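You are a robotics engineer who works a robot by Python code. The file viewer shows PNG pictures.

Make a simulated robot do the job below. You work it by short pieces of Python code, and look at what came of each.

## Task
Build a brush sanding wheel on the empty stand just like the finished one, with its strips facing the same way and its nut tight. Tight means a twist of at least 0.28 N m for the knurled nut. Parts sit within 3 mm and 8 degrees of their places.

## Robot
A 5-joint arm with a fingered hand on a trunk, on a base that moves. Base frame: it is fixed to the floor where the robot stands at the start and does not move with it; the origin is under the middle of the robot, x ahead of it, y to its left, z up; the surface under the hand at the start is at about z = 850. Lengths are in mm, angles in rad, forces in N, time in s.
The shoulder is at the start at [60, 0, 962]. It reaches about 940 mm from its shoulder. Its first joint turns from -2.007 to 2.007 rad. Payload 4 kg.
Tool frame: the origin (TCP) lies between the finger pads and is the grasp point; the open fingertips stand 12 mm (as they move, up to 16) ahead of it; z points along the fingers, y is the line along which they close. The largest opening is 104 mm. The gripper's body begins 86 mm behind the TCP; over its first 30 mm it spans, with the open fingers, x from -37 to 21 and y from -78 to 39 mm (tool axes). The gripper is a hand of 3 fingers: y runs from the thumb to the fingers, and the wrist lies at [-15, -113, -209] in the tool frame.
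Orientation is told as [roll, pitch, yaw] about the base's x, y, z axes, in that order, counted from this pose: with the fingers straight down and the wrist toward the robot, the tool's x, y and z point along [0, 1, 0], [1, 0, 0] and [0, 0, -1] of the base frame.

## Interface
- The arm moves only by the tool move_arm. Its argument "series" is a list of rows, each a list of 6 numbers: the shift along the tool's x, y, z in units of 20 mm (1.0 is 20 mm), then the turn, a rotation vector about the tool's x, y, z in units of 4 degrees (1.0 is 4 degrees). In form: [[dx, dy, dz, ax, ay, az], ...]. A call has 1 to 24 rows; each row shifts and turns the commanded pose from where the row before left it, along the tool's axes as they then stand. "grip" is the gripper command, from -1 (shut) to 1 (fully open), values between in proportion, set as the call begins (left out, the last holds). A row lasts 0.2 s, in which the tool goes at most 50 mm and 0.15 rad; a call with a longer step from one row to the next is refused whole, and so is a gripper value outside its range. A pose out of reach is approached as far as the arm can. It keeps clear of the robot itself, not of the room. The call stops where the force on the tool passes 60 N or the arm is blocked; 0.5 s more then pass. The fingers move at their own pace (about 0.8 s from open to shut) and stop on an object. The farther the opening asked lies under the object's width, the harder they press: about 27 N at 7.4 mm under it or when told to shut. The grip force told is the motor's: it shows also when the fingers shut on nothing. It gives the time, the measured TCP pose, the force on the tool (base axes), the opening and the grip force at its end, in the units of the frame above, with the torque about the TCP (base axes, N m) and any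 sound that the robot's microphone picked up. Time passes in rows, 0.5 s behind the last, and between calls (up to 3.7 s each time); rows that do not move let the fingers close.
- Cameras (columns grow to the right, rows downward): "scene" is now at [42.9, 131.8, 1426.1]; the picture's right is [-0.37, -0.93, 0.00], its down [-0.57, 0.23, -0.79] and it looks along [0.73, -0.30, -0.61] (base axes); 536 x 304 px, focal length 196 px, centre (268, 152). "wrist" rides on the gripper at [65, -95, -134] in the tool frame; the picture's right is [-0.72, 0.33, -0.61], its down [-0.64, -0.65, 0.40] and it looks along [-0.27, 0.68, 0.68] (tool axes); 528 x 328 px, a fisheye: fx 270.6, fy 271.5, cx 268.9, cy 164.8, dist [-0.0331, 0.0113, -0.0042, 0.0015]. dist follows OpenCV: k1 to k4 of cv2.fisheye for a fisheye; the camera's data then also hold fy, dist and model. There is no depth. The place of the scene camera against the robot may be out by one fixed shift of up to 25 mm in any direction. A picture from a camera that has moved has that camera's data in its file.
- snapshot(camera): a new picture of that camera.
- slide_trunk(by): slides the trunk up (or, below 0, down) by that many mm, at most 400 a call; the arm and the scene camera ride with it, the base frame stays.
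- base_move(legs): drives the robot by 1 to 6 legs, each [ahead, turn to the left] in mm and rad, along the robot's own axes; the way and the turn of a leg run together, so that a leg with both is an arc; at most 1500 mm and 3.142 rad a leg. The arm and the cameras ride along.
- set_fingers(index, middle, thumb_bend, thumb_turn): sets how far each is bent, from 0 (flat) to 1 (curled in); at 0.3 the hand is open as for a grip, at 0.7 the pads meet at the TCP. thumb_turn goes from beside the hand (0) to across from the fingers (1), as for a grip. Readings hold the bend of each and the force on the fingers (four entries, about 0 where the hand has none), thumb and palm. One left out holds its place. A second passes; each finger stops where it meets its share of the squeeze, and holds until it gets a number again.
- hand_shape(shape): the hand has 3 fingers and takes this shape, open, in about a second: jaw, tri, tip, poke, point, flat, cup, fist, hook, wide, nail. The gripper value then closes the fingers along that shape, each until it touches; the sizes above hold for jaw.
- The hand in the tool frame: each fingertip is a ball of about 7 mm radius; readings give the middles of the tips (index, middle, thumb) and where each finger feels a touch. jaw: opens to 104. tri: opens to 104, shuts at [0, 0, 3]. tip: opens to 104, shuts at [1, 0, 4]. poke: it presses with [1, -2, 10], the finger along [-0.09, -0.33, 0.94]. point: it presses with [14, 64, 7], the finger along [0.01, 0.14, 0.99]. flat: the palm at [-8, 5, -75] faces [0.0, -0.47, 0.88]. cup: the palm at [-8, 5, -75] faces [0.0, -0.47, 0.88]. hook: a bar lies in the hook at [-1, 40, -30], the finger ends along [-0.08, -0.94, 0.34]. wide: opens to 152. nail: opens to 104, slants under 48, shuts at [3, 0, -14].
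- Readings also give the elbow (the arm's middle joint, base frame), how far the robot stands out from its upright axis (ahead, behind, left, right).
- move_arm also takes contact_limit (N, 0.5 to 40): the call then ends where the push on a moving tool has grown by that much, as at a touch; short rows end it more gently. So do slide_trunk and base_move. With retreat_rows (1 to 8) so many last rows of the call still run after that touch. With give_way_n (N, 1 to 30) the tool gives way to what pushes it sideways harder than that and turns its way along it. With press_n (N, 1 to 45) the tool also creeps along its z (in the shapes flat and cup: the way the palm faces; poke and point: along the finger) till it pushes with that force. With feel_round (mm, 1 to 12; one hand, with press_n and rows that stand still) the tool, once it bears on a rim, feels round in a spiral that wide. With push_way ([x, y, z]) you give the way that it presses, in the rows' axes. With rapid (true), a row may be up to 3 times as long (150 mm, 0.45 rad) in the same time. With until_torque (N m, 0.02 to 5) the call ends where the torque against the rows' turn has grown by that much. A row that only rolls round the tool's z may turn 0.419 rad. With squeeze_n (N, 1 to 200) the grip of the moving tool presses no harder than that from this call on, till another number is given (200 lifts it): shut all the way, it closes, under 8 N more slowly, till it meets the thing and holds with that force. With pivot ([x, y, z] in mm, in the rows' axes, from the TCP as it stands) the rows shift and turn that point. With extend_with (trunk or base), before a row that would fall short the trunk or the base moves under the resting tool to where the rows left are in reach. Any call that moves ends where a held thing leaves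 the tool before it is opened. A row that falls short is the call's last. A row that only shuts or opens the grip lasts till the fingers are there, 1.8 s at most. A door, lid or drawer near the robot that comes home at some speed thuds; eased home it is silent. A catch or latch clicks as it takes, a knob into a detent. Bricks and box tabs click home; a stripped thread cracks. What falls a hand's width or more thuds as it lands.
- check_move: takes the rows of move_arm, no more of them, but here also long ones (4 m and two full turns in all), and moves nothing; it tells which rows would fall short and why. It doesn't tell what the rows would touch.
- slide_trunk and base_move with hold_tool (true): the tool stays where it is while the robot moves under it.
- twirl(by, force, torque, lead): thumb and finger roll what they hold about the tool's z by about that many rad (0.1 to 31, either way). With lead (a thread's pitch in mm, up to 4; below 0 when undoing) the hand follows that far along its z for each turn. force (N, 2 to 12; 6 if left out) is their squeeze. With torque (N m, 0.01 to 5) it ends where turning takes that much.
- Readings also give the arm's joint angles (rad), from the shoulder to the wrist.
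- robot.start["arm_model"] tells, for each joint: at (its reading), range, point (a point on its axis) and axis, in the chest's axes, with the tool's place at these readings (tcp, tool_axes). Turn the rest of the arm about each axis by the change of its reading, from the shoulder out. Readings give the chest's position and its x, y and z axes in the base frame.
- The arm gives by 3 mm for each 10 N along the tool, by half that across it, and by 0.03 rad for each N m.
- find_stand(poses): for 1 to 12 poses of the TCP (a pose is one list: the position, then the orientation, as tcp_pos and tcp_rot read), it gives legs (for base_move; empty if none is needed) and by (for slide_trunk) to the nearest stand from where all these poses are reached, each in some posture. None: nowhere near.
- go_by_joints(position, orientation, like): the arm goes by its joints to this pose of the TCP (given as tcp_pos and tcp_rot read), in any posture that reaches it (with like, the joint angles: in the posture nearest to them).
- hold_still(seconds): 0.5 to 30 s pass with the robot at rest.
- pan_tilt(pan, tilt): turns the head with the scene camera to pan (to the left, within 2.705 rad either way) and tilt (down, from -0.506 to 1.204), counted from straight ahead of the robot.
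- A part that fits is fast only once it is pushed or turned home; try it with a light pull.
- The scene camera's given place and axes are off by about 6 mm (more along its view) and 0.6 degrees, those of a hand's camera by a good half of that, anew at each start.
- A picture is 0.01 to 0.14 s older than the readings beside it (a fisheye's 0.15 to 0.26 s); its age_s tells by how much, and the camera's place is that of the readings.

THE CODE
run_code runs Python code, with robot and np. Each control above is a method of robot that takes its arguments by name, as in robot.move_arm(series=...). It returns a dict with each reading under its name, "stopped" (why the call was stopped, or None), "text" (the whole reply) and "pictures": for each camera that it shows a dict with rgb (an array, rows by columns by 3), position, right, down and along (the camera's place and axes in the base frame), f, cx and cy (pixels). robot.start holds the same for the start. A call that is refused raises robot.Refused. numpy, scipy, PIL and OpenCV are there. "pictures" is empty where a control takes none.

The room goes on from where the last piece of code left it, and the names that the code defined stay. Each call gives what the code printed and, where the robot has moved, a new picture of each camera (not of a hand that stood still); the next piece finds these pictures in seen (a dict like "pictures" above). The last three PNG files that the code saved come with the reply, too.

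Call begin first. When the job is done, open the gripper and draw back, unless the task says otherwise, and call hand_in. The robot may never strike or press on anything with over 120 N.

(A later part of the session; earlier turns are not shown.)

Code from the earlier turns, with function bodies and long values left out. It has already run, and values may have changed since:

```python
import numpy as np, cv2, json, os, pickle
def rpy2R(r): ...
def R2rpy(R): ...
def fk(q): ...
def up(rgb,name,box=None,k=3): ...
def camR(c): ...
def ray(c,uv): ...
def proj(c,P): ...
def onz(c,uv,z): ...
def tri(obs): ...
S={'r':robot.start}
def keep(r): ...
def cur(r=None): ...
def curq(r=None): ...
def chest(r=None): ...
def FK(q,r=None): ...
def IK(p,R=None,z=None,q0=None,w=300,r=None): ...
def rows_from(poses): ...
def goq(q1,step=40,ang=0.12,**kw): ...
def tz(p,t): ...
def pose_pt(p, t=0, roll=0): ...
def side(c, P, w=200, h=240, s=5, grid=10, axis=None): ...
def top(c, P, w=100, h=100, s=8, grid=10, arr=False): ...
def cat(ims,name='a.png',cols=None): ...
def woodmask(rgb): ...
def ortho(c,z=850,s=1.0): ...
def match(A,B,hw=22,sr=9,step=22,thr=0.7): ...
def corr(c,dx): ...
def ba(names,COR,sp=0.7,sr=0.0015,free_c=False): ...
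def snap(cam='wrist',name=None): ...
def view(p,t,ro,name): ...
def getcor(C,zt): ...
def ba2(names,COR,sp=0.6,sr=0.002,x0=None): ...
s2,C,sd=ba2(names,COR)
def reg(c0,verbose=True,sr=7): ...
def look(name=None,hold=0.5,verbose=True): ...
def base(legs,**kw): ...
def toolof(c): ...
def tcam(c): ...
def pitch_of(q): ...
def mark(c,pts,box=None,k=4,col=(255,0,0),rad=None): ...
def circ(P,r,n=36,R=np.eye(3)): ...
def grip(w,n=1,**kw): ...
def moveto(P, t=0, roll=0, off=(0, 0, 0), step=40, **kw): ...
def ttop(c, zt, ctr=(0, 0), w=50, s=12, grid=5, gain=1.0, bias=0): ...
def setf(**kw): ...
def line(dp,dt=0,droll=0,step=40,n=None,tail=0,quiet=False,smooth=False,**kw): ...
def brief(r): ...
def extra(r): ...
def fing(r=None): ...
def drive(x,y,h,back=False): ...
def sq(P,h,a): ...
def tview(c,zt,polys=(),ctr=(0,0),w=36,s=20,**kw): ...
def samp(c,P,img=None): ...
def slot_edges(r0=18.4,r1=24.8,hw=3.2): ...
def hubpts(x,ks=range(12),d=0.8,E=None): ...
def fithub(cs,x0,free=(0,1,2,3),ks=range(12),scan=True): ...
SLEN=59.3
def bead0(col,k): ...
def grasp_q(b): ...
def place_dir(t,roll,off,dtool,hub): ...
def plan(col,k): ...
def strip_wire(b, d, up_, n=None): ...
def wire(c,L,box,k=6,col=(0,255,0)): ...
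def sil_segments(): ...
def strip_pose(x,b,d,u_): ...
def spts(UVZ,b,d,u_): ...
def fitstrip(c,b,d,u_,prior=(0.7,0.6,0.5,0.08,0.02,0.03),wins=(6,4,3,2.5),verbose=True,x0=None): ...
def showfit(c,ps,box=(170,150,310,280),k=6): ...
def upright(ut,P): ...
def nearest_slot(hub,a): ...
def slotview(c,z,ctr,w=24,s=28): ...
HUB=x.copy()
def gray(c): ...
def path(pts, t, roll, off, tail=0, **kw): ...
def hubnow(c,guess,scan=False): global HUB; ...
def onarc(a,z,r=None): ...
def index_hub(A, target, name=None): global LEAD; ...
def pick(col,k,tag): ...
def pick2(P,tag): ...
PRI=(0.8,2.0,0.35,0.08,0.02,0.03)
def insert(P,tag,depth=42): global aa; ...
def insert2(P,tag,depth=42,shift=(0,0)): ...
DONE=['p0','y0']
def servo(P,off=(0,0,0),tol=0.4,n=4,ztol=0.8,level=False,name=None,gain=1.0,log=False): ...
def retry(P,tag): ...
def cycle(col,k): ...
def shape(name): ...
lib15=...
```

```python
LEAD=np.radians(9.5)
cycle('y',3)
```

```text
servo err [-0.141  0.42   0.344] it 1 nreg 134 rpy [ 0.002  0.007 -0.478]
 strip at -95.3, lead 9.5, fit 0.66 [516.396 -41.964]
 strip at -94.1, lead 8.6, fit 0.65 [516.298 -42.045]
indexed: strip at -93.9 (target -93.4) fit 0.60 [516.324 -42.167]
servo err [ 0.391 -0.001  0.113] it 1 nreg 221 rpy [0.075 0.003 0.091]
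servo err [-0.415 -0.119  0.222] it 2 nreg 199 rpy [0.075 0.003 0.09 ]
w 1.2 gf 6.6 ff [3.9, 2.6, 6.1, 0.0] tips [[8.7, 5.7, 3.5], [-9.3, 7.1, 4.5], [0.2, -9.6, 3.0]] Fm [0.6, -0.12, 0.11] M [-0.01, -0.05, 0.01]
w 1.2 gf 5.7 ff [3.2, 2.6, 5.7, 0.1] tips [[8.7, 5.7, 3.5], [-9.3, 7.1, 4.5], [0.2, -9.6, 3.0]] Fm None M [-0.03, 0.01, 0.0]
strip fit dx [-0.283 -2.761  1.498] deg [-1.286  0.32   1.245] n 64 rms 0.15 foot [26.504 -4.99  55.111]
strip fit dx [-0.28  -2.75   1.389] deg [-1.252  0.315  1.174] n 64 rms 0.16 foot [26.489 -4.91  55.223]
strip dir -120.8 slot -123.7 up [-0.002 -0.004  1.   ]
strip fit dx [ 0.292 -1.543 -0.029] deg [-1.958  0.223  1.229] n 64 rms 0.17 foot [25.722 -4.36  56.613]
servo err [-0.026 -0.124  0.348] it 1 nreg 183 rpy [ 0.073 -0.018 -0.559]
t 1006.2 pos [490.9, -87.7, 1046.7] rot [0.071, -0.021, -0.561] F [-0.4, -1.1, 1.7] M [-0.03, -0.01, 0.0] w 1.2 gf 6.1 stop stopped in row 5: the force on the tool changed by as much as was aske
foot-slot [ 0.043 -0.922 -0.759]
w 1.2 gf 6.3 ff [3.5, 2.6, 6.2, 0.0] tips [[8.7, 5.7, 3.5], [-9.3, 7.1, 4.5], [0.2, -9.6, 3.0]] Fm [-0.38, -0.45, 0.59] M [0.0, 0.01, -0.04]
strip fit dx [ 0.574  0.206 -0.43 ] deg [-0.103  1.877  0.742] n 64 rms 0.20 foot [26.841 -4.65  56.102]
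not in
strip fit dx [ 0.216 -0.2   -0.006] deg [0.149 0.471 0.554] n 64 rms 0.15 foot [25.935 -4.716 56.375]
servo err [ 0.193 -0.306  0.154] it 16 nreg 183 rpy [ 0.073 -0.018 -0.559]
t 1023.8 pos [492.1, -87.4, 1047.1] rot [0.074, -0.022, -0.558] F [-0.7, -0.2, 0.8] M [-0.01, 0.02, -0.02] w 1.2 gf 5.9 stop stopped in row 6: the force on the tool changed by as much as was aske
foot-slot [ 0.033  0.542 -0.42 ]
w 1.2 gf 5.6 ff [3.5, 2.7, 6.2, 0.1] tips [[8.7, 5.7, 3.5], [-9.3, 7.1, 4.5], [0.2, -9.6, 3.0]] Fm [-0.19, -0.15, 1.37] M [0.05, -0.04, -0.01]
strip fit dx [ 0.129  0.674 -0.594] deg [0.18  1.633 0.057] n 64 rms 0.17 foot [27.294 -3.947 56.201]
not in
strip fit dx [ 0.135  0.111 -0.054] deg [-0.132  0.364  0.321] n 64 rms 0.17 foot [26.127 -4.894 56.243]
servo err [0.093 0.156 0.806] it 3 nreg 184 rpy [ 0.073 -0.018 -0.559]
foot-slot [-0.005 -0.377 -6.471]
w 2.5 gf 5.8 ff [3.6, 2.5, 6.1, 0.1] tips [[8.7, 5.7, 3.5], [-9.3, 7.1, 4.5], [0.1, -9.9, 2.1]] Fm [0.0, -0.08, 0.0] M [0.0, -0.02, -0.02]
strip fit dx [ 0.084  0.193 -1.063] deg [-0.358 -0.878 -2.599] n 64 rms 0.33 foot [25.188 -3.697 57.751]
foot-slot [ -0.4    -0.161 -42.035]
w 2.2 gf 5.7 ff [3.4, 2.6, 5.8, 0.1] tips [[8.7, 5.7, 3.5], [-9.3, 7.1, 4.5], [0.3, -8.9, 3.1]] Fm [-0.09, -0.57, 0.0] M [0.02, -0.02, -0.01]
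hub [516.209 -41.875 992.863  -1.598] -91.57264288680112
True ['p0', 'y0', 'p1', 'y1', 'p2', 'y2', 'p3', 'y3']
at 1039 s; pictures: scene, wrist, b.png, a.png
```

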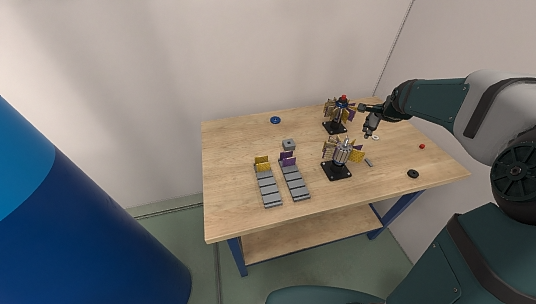

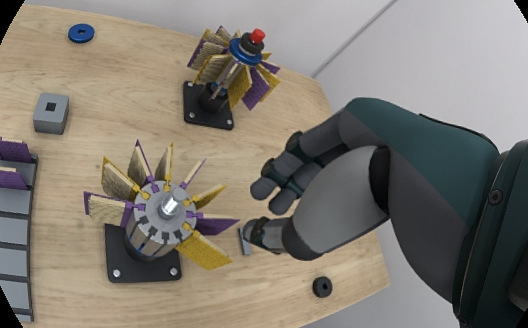

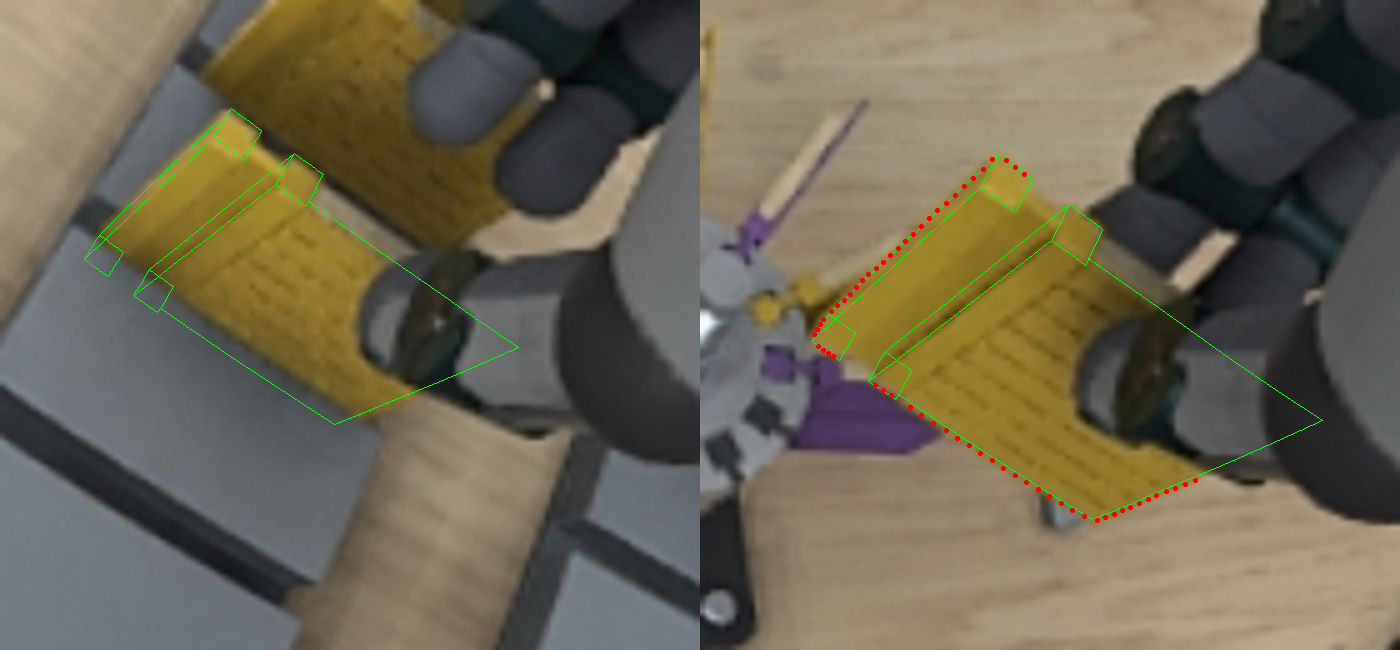

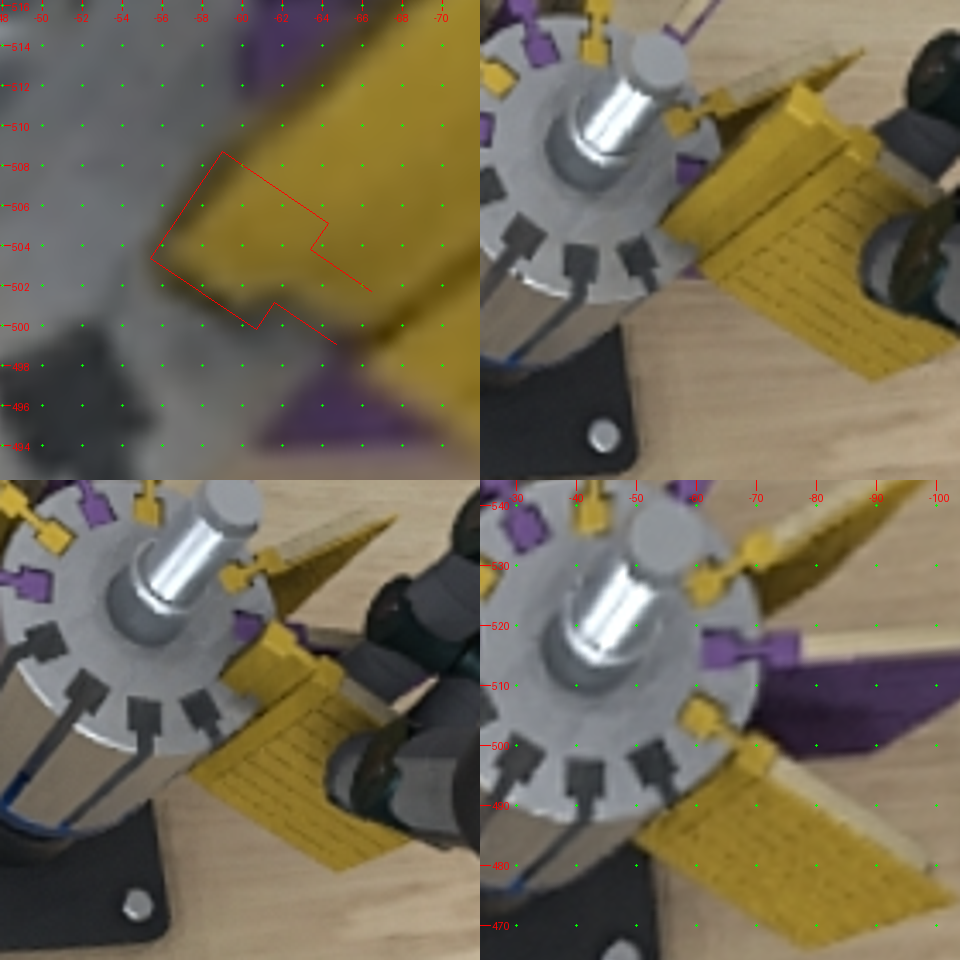

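```python
cycle('p',4)
```

```text
servo err [0.085 0.116 0.347] it 1 nreg 122 rpy [-0.003  0.001 -0.466]
 strip at -82.8, lead 10.8, fit 0.64 [516.189 -41.991]
 strip at -82.6, lead 10.0, fit 0.63 [516.112 -42.18 ]
indexed: strip at -82.4 (target -81.7) fit 0.61 [516.327 -42.145]
servo err [ 0.433 -0.232 -0.105] it 1 nreg 148 rpy [-0.067  0.     0.088]
servo err [-0.069  0.053 -0.037] it 1 nreg 105 rpy [-0.067  0.001  0.088]
w 0.2 gf 6.0 ff [6.5, 1.1, 7.1, 0.0] tips [[8.9, 4.5, 4.6], [-9.2, 5.9, 3.4], [0.3, -11.3, 3.1]] Fm [0.57, 0.3, 0.81] M [0.02, -0.06, -0.04]
w 0.2 gf 6.0 ff [4.4, 2.1, 6.6, 0.1] tips [[9.3, 3.4, 4.3], [-9.0, 6.5, 3.1], [1.1, -10.5, 2.8]] Fm None M [0.01, 0.04, 0.01]
strip fit dx [-0.696 -3.269  0.576] deg [-1.274 -1.235  4.8  ] n 64 rms 0.14 foot [33.093 -7.164 52.934]
strip fit dx [-0.771 -3.405  0.516] deg [-1.116 -1.302  4.802] n 64 rms 0.14 foot [33.121 -7.156 53.033]
strip dir -106.5 slot -112.6 up [0.005 0.012 1.   ]
yaw mismatch too large
False ['p0', 'y0', 'p1', 'y1', 'p2', 'y2', 'p3', 'y3']
at 1078 s; pictures: scene, wrist, b.png
```

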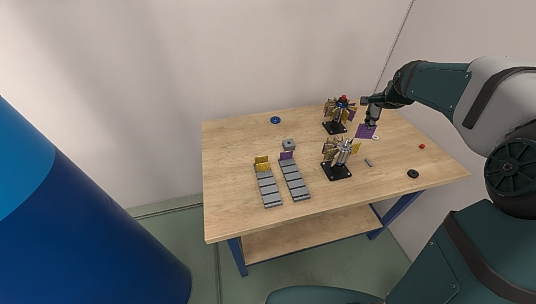

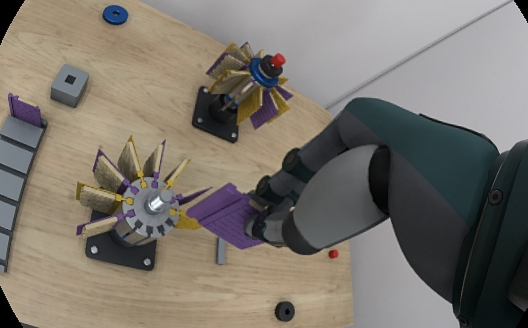

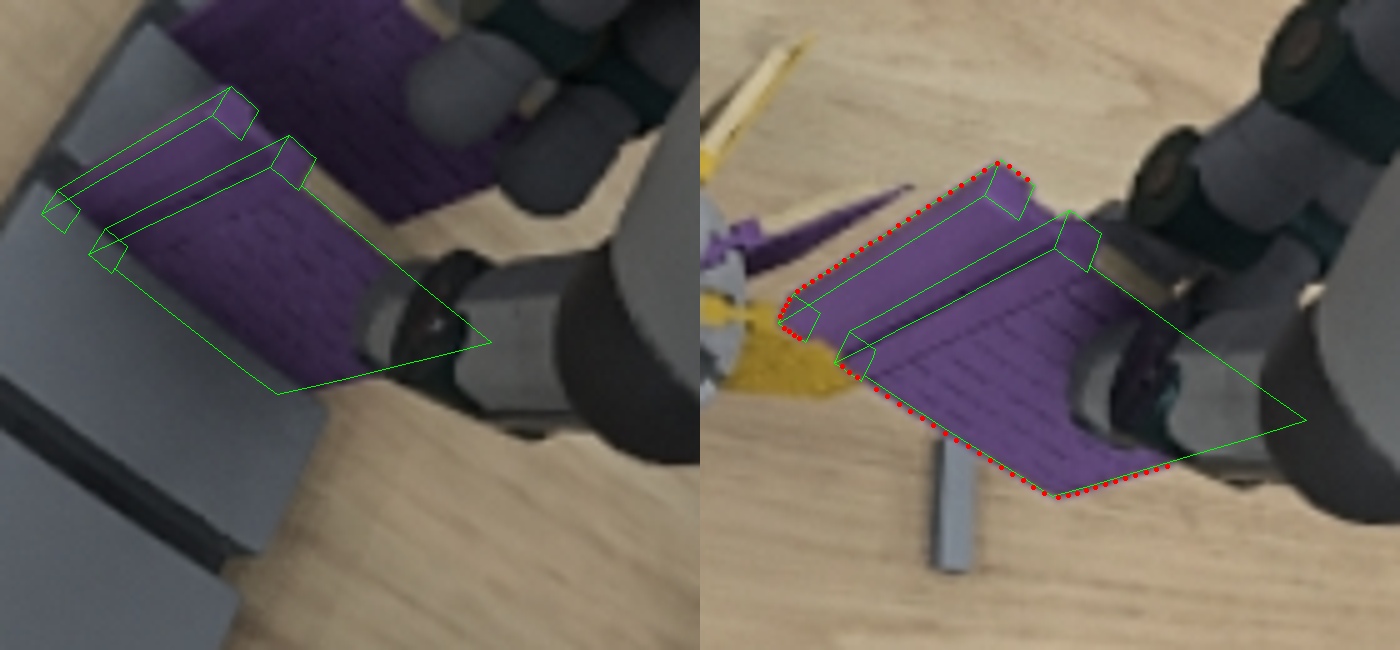

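```python
import glob,re
fs=sorted(glob.glob('lib*.py'),key=lambda s:int(re.sub(r'\D','',s) or 0))
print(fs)
import ast
src={}
for f in fs:
    t=open(f).read()
    for n in ast.parse(t).body:
        if isinstance(n,ast.FunctionDef): src[n.name]=ast.get_source_segment(t,n)
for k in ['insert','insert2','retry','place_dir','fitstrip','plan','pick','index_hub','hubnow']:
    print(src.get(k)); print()
```

```text
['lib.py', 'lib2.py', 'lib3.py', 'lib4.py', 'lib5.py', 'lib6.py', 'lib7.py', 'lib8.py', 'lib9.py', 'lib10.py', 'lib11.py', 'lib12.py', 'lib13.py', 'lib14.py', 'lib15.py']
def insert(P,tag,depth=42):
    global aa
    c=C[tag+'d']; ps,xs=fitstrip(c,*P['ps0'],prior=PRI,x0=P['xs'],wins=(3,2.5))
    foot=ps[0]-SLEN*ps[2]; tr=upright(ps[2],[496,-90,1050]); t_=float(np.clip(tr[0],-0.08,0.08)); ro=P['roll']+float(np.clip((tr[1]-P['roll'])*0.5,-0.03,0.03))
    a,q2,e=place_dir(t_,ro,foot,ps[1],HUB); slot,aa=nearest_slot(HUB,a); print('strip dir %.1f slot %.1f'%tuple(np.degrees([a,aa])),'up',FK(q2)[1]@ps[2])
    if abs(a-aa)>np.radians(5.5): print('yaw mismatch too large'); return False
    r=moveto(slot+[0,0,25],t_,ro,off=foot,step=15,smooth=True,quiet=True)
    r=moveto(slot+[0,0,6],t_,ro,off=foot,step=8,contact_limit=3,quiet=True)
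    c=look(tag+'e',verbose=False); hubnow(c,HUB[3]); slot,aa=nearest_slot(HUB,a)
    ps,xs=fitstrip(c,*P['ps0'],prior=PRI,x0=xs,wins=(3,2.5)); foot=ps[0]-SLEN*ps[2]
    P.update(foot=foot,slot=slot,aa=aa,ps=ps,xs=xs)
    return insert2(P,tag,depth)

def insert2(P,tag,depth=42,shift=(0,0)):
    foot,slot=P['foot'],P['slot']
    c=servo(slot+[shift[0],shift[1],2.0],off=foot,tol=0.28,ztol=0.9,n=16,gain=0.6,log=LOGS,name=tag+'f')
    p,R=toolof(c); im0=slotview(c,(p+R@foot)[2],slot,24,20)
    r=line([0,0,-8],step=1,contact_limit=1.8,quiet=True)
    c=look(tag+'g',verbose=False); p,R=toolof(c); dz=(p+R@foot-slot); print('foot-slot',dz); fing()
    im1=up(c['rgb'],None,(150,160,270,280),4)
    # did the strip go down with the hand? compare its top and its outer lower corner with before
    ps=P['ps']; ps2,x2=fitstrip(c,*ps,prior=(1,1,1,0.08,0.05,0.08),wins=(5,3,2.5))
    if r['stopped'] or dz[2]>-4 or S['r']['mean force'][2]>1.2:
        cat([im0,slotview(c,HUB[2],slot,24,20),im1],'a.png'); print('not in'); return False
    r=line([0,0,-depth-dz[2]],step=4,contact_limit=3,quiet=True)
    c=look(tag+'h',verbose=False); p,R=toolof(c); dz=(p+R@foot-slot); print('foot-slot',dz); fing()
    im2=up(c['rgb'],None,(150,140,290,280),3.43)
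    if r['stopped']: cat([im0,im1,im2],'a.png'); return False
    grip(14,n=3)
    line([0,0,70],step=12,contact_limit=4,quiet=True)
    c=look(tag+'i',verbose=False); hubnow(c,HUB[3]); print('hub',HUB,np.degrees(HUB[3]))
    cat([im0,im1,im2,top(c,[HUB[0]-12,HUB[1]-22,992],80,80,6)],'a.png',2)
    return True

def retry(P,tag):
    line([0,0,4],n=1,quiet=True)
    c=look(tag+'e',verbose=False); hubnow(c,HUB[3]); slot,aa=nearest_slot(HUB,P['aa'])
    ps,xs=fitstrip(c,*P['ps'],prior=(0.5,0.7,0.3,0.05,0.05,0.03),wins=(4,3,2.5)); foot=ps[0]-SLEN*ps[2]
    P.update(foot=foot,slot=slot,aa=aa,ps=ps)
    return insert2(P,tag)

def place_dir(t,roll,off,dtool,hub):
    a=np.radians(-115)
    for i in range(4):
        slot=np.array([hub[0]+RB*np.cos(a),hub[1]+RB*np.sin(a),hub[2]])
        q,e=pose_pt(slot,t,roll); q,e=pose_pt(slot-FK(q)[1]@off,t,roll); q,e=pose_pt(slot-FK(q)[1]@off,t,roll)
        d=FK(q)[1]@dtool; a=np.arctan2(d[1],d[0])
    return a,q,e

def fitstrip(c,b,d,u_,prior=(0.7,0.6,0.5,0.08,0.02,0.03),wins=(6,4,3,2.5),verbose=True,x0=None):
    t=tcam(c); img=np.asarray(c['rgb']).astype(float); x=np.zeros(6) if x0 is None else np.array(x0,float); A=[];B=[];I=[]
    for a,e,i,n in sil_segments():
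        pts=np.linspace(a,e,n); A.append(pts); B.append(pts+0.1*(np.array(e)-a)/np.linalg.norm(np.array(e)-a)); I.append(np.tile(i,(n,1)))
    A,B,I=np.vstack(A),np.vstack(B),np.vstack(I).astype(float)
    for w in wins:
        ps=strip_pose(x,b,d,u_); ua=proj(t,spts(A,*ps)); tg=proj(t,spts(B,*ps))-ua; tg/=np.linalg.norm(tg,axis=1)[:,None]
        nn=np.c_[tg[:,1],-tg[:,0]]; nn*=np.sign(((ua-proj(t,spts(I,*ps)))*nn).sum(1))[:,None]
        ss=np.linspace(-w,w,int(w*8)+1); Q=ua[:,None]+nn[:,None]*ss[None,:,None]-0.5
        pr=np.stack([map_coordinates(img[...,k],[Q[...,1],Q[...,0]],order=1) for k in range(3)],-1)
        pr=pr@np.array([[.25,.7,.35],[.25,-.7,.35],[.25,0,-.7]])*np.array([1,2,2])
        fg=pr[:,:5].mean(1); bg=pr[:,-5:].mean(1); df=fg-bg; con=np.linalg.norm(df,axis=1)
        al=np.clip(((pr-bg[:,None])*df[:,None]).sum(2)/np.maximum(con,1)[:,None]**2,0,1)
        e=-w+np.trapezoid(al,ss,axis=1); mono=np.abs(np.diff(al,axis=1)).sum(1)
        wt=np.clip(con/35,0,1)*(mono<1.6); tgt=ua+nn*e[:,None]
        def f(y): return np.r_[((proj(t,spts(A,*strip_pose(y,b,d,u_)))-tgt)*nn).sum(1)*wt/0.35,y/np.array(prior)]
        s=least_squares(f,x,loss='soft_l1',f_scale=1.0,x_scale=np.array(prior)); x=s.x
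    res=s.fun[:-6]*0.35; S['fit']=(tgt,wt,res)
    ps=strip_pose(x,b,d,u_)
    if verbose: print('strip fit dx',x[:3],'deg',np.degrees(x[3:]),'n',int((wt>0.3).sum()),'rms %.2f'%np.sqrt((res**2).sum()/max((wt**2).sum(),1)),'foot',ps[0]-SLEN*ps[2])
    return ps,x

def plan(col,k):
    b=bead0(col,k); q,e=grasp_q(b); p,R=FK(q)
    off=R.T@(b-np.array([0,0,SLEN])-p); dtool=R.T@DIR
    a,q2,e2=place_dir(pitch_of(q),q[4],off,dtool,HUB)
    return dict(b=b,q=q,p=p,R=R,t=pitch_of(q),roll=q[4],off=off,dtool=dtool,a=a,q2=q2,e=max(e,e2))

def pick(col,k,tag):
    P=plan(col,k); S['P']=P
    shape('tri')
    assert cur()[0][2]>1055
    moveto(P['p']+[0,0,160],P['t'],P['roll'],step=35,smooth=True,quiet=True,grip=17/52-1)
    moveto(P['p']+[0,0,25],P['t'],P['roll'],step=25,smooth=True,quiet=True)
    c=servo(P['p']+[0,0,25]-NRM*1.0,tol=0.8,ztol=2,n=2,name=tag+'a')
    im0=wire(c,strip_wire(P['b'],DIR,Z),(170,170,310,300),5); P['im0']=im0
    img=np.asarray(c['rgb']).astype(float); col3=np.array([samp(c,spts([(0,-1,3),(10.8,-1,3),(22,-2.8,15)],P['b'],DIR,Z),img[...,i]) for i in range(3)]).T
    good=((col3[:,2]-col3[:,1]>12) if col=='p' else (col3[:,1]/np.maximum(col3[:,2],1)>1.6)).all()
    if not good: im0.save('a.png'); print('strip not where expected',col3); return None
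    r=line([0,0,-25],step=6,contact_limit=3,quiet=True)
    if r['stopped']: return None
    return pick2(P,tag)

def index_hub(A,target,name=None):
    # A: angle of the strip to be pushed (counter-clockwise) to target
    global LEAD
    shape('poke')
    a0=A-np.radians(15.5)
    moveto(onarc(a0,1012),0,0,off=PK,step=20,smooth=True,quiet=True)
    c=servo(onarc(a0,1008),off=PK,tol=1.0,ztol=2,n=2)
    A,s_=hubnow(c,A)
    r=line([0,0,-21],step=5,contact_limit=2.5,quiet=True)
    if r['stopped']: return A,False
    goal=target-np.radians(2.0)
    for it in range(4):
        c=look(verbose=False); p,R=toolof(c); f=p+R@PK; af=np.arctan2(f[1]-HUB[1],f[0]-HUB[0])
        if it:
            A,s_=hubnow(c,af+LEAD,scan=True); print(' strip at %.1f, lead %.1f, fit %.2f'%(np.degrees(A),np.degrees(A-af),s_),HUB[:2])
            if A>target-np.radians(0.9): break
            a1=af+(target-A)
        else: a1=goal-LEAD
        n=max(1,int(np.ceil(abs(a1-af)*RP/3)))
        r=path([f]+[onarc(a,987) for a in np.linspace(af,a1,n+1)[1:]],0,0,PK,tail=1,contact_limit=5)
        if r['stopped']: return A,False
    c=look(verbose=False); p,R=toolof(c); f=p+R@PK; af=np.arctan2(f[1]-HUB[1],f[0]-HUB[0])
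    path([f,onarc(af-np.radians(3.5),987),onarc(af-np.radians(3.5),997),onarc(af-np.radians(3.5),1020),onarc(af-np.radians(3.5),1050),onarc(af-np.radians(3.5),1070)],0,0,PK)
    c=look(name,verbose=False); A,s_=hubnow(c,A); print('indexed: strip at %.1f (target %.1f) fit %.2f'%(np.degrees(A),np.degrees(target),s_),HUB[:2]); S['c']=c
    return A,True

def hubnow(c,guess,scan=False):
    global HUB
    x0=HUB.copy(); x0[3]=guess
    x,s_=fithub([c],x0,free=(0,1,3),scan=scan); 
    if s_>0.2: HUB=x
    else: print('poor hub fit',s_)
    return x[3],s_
at 1078 s; pictures: none, as the robot has not moved
```

```python
P=S['P']; c=C['tp4d']
ps,xs=fitstrip(c,*P['ps0'],prior=PRI,x0=P['xs'],wins=(3,2.5))
foot=ps[0]-SLEN*ps[2]; tr=upright(ps[2],[496,-90,1050]); print(tr,P['roll'],PRI)
for ro in (-0.111,-0.08,-0.06,-0.04,-0.02):
    a,q2,e=place_dir(float(np.clip(tr[0],-.08,.08)),ro,foot,ps[1],HUB); slot,aa=nearest_slot(HUB,a)
    print(ro,np.degrees([a,aa]),FK(q2)[1]@ps[2])
cat([showfit(c,ps,k=5),top(c,[HUB[0]-12,HUB[1]-22,992],100,100,6)],'a.png')
```

```text
strip fit dx [-0.771 -3.405  0.516] deg [-1.116 -1.302  4.802] n 64 rms 0.14 foot [33.121 -7.156 53.033]
[ 0.02 -0.07] -0.11100431020113595 (0.8, 2.0, 0.35, 0.08, 0.02, 0.03)
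-0.111 [-105.387 -112.566] [0.01  0.023 1.   ]
-0.08 [-107.05  -112.566] [0.003 0.006 1.   ]
-0.06 [-108.119 -112.566] [-0.003 -0.005  1.   ]
-0.04 [-109.183 -112.566] [-0.008 -0.016  1.   ]
-0.02 [-110.245 -112.566] [-0.014 -0.027  1.   ]
at 1078 s; pictures: a.png
```

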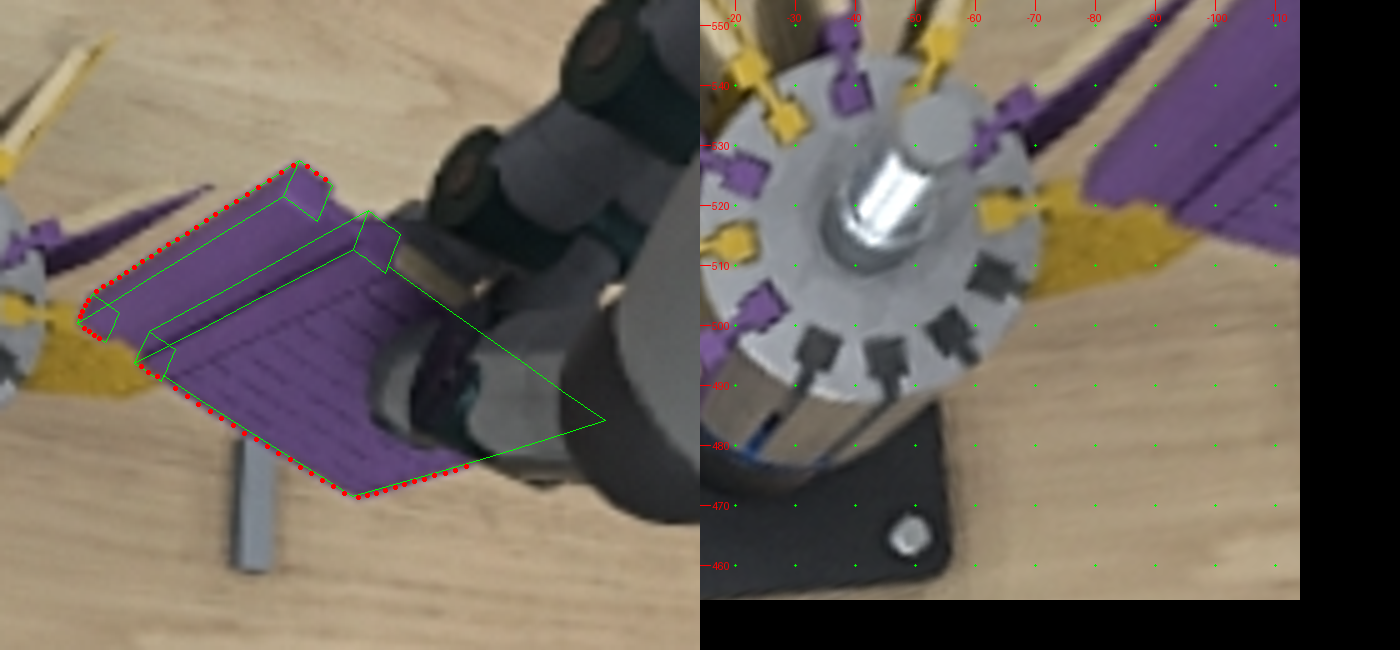

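```python
P['roll']=-0.025
ok=insert(P,'tp4'); print(ok)
if ok: DONE.append('p4')
```

```text
strip fit dx [-0.771 -3.405  0.516] deg [-1.116 -1.302  4.802] n 64 rms 0.14 foot [33.121 -7.156 53.033]
strip dir -108.8 slot -112.6 up [-0.006 -0.012  1.   ]
strip fit dx [-0.711 -3.565  0.628] deg [-1.843 -0.95   3.875] n 64 rms 0.17 foot [33.379 -7.505 52.701]
servo err [ 0.047 -0.227  0.2  ] it 5 nreg 185 rpy [-0.028 -0.016 -0.422]
foot-slot [-0.556 -0.022 -6.401]
w 0.2 gf 6.4 ff [4.6, 2.5, 7.1, 0.0] tips [[7.9, 4.3, 4.4], [-9.1, 6.7, 2.7], [-0.2, -11.4, 2.4]] Fm [-0.29, 0.1, 0.12] M [-0.02, -0.02, -0.01]
strip fit dx [0.367 0.097 0.138] deg [0.478 0.26  0.23 ] n 61 rms 0.24 foot [33.262 -7.084 52.443]
t 1090.4 pos [501.2, -92.0, 1031.3] rot [-0.028, -0.016, -0.422] F [0.1, -0.6, -0.1] M [0.0, -0.01, -0.02] w 0.2 gf 5.5 stop stopped in row 4: the force on the tool changed by as much as was aske
foot-slot [ -0.112   0.09  -14.732]
w 0.2 gf 6.3 ff [4.7, 2.8, 7.4, 0.1] tips [[7.9, 4.3, 4.4], [-9.1, 5.9, 2.8], [-0.2, -11.4, 2.4]] Fm [0.24, 0.11, -0.11] M [0.01, -0.01, -0.03]
False
at 1091 s; pictures: scene, wrist, a.png
```

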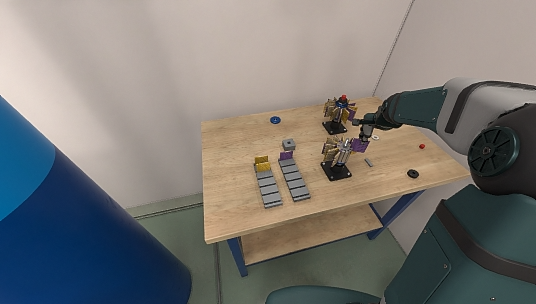

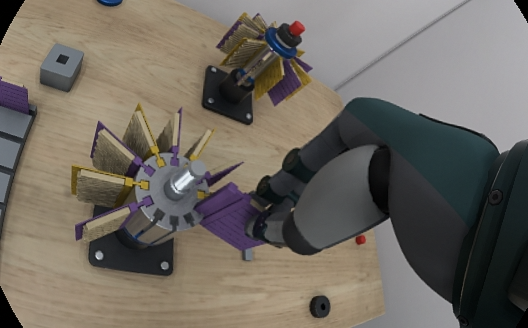

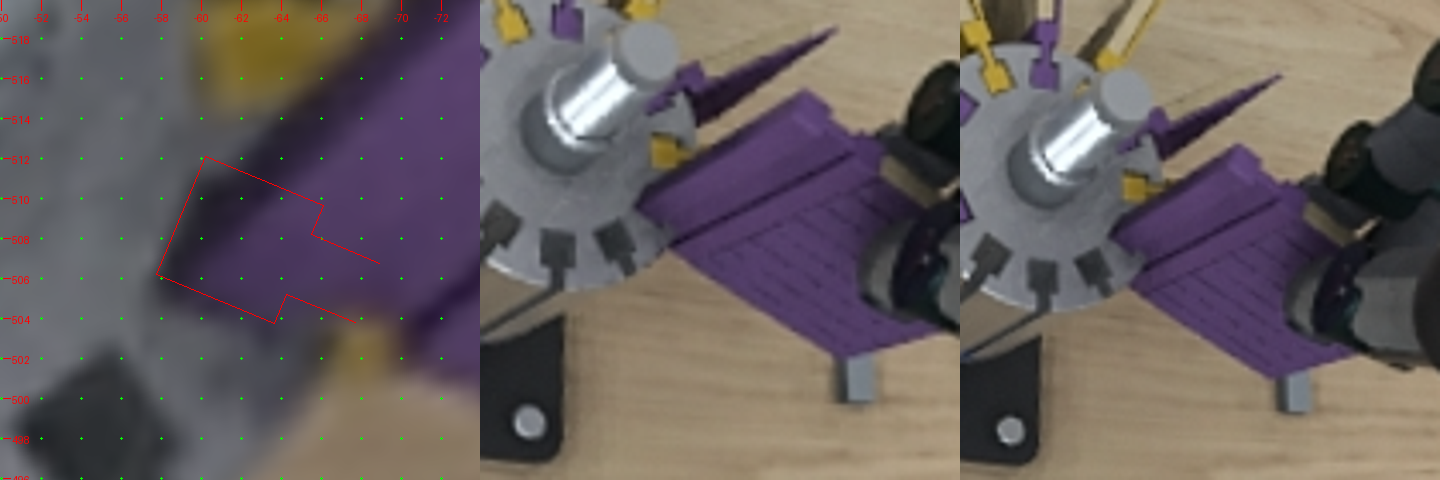

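```python
def finish(P,tag,depth=42,step=2,lim=3):
    foot,slot=P['foot'],P['slot']
    c=look(verbose=False); p,R=toolof(c); dz=(p+R@foot-slot)
    r=line([0,0,-depth-dz[2]],step=step,contact_limit=lim,quiet=True)
    c=look(tag+'h',verbose=False); p,R=toolof(c); dz=(p+R@foot-slot); print('foot-slot',dz); fing()
    im2=up(c['rgb'],None,(150,140,290,280),3.43)
    if r['stopped']: cat([im2],'a.png'); return False
    grip(14,n=3)
    line([0,0,70],step=12,contact_limit=4,quiet=True)
    c=look(tag+'i',verbose=False); hubnow(c,HUB[3]); print('hub',HUB,np.degrees(HUB[3]))
    cat([im2,top(c,[HUB[0]-12,HUB[1]-22,992],80,80,6)],'a.png',2)
    return True
ok=finish(P,'tp4'); print(ok)
if ok: DONE.append('p4')
```

```text
foot-slot [  0.946   0.583 -40.675]
w 0.2 gf 5.7 ff [4.0, 2.6, 6.8, 0.0] tips [[9.4, 4.2, 5.8], [-9.1, 5.9, 2.8], [-0.3, -11.0, 4.2]] Fm [-0.12, 0.28, 0.06] M [0.0, 0.0, 0.0]
hub [516.272 -42.438 992.863  -1.369] -78.46218100093178
True
at 1100 s; pictures: scene, wrist, a.png
```

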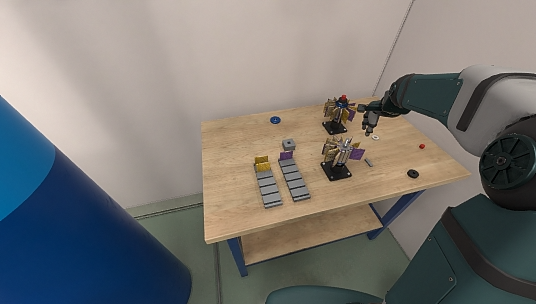

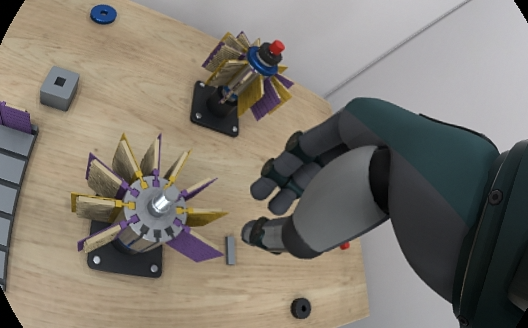

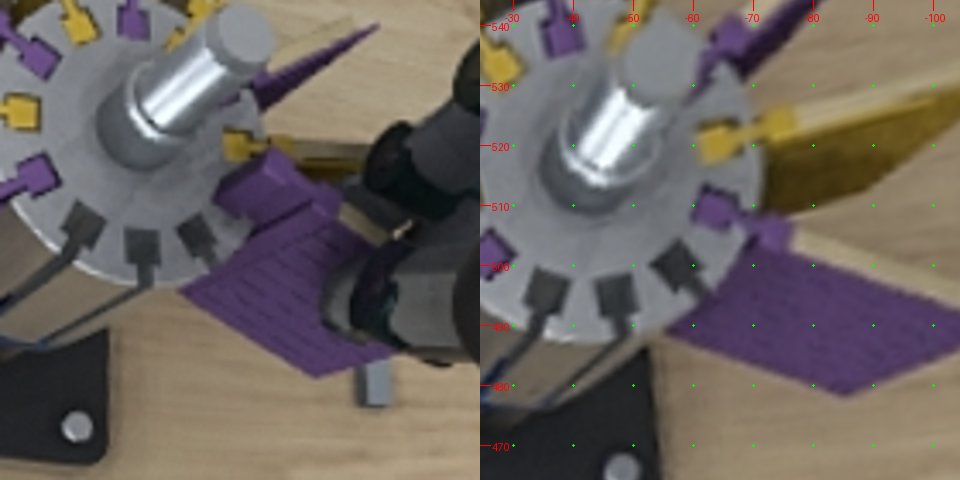

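```python
cycle('y',4)
```

```text
servo err [0.264 0.796 0.642] it 1 nreg 122 rpy [ 0.002  0.003 -0.483]
 strip at -96.3, lead 8.6, fit 0.64 [516.408 -42.151]
 strip at -93.2, lead 8.5, fit 0.63 [516.372 -42.225]
indexed: strip at -93.2 (target -93.1) fit 0.59 [516.339 -42.287]
servo err [ 0.449  0.119 -0.193] it 1 nreg 237 rpy [0.07  0.001 0.091]
servo err [ 0.004 -0.032 -0.167] it 1 nreg 211 rpy [0.07  0.001 0.091]
w 0.2 gf 5.4 ff [4.2, 3.0, 6.9, 0.0] tips [[8.7, 6.7, 3.8], [-7.8, 7.0, 4.2], [-0.7, -9.0, 3.2]] Fm [0.55, 0.09, 0.08] M [-0.02, 0.0, 0.0]
w 0.4 gf 6.2 ff [4.2, 2.9, 7.0, 0.1] tips [[8.7, 6.7, 3.8], [-7.8, 7.0, 4.2], [1.1, -9.2, 2.9]] Fm None M [0.0, 0.01, 0.0]
strip fit dx [-0.937 -1.471  1.037] deg [-1.049 -0.687  0.38 ] n 64 rms 0.17 foot [26.517 -2.711 56.145]
strip fit dx [-0.91  -1.386  0.835] deg [-1.04  -0.733  0.29 ] n 64 rms 0.17 foot [26.435 -2.57  56.365]
strip dir -122.0 slot -123.2 up [0.002 0.005 1.   ]
strip fit dx [-0.764 -1.096  0.309] deg [-1.213 -0.626  0.001] n 64 rms 0.13 foot [26.355 -2.286 56.83 ]
servo err [ 0.061  0.142 -0.441] it 5 nreg 176 rpy [ 0.079 -0.02  -0.568]
t 1151.5 pos [490.7, -86.7, 1046.3] rot [0.078, -0.022, -0.569] F [0.2, -1.0, 1.1] M [0.0, 0.02, 0.0] w 0.1 gf 6.2 stop stopped in row 6: the force on the tool changed by as much as was aske
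foot-slot [ 0.222  0.222 -0.718]
w 0.1 gf 5.3 ff [4.3, 2.8, 7.1, 0.1] tips [[8.7, 6.7, 3.8], [-8.8, 7.4, 4.0], [1.1, -9.2, 2.9]] Fm [-0.07, -0.54, 0.55] M [-0.02, -0.01, 0.0]
strip fit dx [ 0.703  0.638 -0.395] deg [-0.404  2.08   1.848] n 64 rms 0.17 foot [27.529 -2.989 56.176]
not in
strip fit dx [ 0.539  0.337 -0.01 ] deg [-0.89   1.177  2.026] n 64 rms 0.17 foot [26.881 -3.807 56.208]
servo err [ 0.037  0.089 -0.063] it 1 nreg 170 rpy [ 0.078 -0.02  -0.568]
t 1156.0 pos [489.6, -87.6, 1045.9] rot [0.078, -0.022, -0.57] F [-0.1, 0.5, 0.1] M [0.02, 0.01, -0.04] w 0.1 gf 6.0 stop stopped in row 5: the force on the tool changed by as much as was aske
foot-slot [ 0.2    0.236 -0.317]
w 0.1 gf 5.6 ff [4.2, 3.4, 7.5, 0.1] tips [[8.7, 6.7, 3.8], [-8.0, 7.9, 4.0], [1.1, -9.2, 2.9]] Fm [0.15, -0.24, 1.13] M [0.04, -0.01, 0.03]
strip fit dx [ 0.124  0.203 -0.494] deg [ 0.377  1.259 -0.563] n 64 rms 0.16 foot [27.91  -2.997 56.12 ]
not in
strip fit dx [-0.128 -0.193 -0.051] deg [ 0.113  0.378 -0.562] n 64 rms 0.16 foot [27.359 -3.614 56.096]
servo err [ 0.525  0.629 -0.468] it 16 nreg 172 rpy [ 0.077 -0.02  -0.569]
foot-slot [-0.166 -0.888 -5.115]
w 0.3 gf 6.0 ff [3.8, 2.9, 6.9, 0.0] tips [[8.3, 6.8, 3.3], [-8.7, 8.2, 3.9], [1.1, -9.2, 2.9]] Fm [-0.04, 0.32, 0.21] M [-0.01, 0.01, -0.02]
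strip fit dx [ 0.596  0.516 -1.226] deg [ 0.187 -0.291 -1.487] n 64 rms 0.27 foot [26.452 -2.181 57.475]
foot-slot [  0.075  -0.425 -43.315]
w 0.3 gf 6.3 ff [3.9, 3.2, 7.1, 0.0] tips [[8.3, 6.8, 3.3], [-8.7, 8.2, 3.9], [1.1, -9.2, 2.9]] Fm [0.38, 0.79, -0.11] M [0.0, -0.02, 0.02]
hub [516.077 -42.56  992.863  -1.586] -90.84460901243207
True ['p0', 'y0', 'p1', 'y1', 'p2', 'y2', 'p3', 'y3', 'p4', 'y4']
at 1183 s; pictures: scene, wrist, b.png, a.png
```

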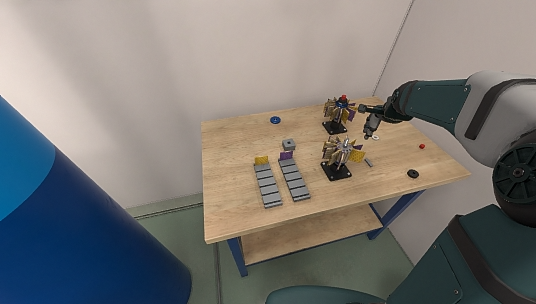

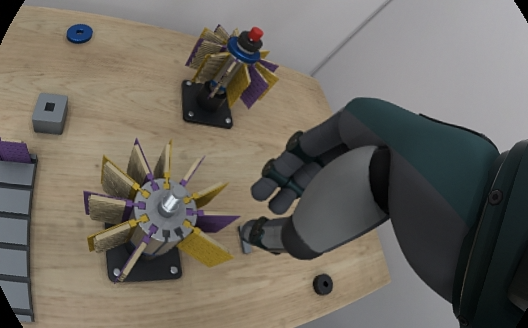

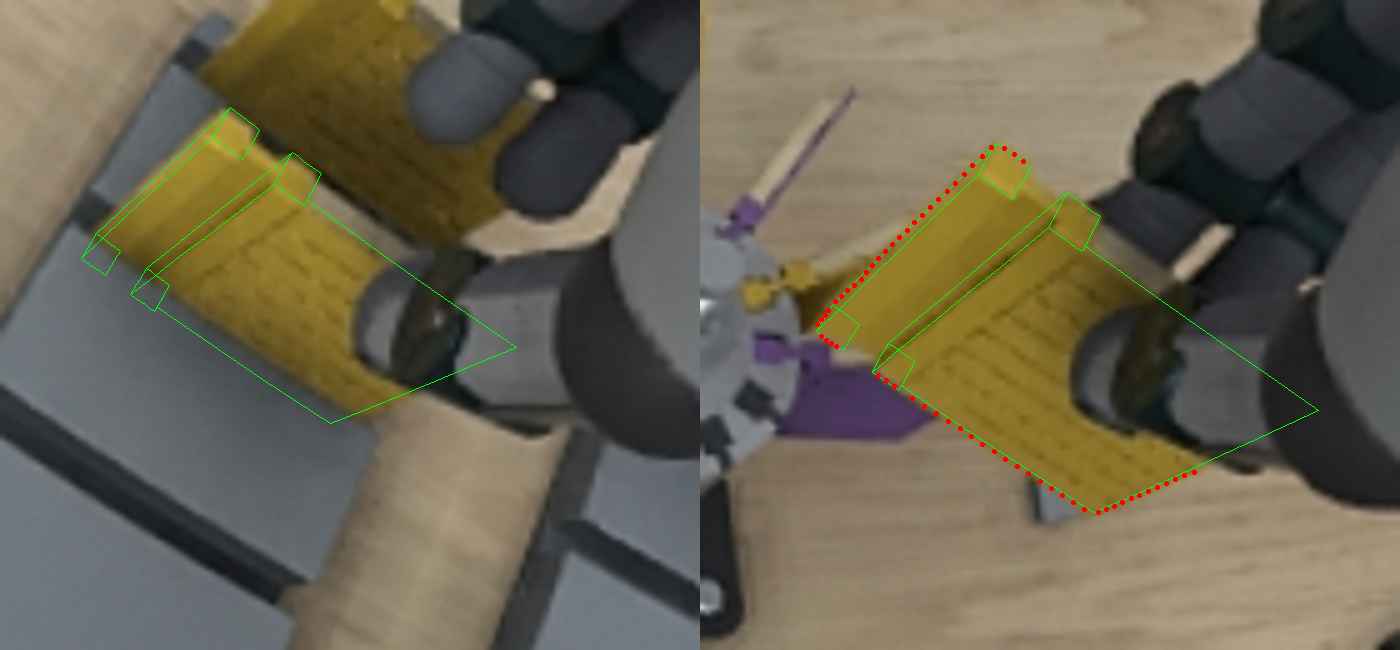

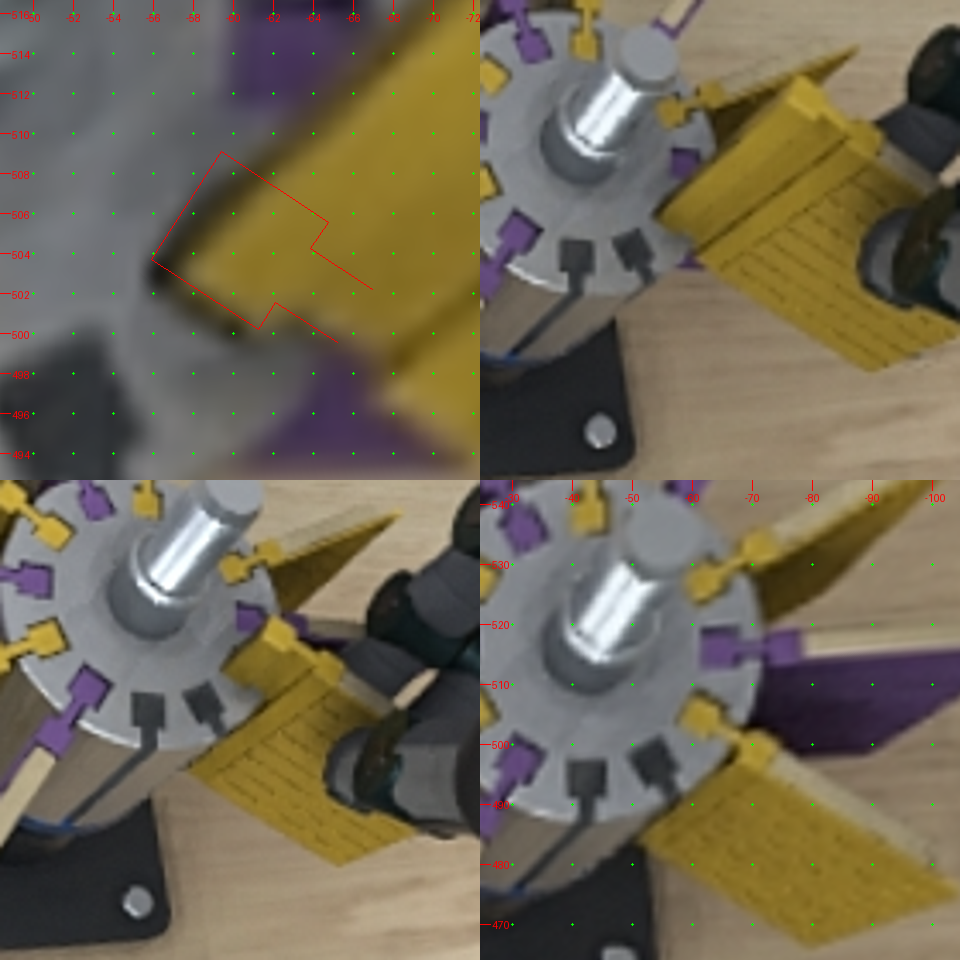

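```python
cycle('p',5)
```

```text
servo err [ 0.552 -0.318 -0.333] it 1 nreg 123 rpy [ 0.     0.003 -0.473]
 strip at -83.5, lead 9.4, fit 0.64 [516.316 -42.406]
 strip at -83.5, lead 8.6, fit 0.65 [516.302 -42.258]
 strip at -82.0, lead 8.7, fit 0.66 [516.321 -42.424]
indexed: strip at -82.0 (target -82.1) fit 0.65 [516.291 -42.45 ]
servo err [ 0.183 -0.283  0.439] it 2 nreg 203 rpy [-0.063 -0.004  0.089]
servo err [-0.25  -0.006  0.152] it 1 nreg 157 rpy [-0.064 -0.003  0.088]
w 3.2 gf 6.5 ff [3.4, 2.4, 5.6, 0.0] tips [[9.0, 7.6, 4.1], [-8.3, 7.3, 2.6], [-0.5, -8.8, 3.2]] Fm [0.3, 0.28, -0.14] M [0.01, 0.01, -0.03]
w 3.0 gf 6.5 ff [2.9, 2.2, 5.3, 0.0] tips [[9.0, 7.6, 4.1], [-8.3, 7.3, 2.6], [1.1, -8.8, 3.5]] Fm None M [-0.03, 0.0, -0.01]
strip fit dx [-1.434 -1.658  1.237] deg [-0.614 -0.891 -0.037] n 64 rms 0.12 foot [34.01  -2.814 51.791]
strip fit dx [-1.443 -1.686  1.179] deg [-0.552 -0.883 -0.118] n 64 rms 0.12 foot [34.031 -2.745 51.844]
strip dir -111.6 slot -111.9 up [0.004 0.007 1.   ]
strip fit dx [-0.857 -1.592  0.746] deg [-0.944 -0.057  0.712] n 64 rms 0.15 foot [34.177 -3.433 51.831]
servo err [-0.119  0.095  0.113] it 1 nreg 173 rpy [-0.056 -0.012 -0.381]
foot-slot [ 0.218  0.178 -6.315]
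w 3.1 gf 5.8 ff [2.9, 2.2, 5.1, 0.1] tips [[9.0, 7.6, 4.1], [-9.3, 7.8, 3.7], [0.1, -10.5, 3.4]] Fm [0.15, 0.04, -0.45] M [0.0, 0.01, -0.01]
strip fit dx [-0.003  0.004  0.237] deg [-0.215 -0.564  0.174] n 62 rms 0.23 foot [33.673 -3.706 51.912]
foot-slot [  0.098   0.387 -42.257]
w 3.0 gf 6.3 ff [3.0, 2.3, 5.2, 0.0] tips [[9.0, 7.6, 4.1], [-9.3, 7.8, 3.7], [0.1, -10.5, 3.4]] Fm [0.01, -0.03, -0.55] M [-0.02, 0.0, -0.06]
hub [516.367 -42.325 992.863  -1.412] -80.90431628146335
True ['p0', 'y0', 'p1', 'y1', 'p2', 'y2', 'p3', 'y3', 'p4', 'y4', 'p5']
at 1240 s; pictures: scene, wrist, b.png, a.png
```

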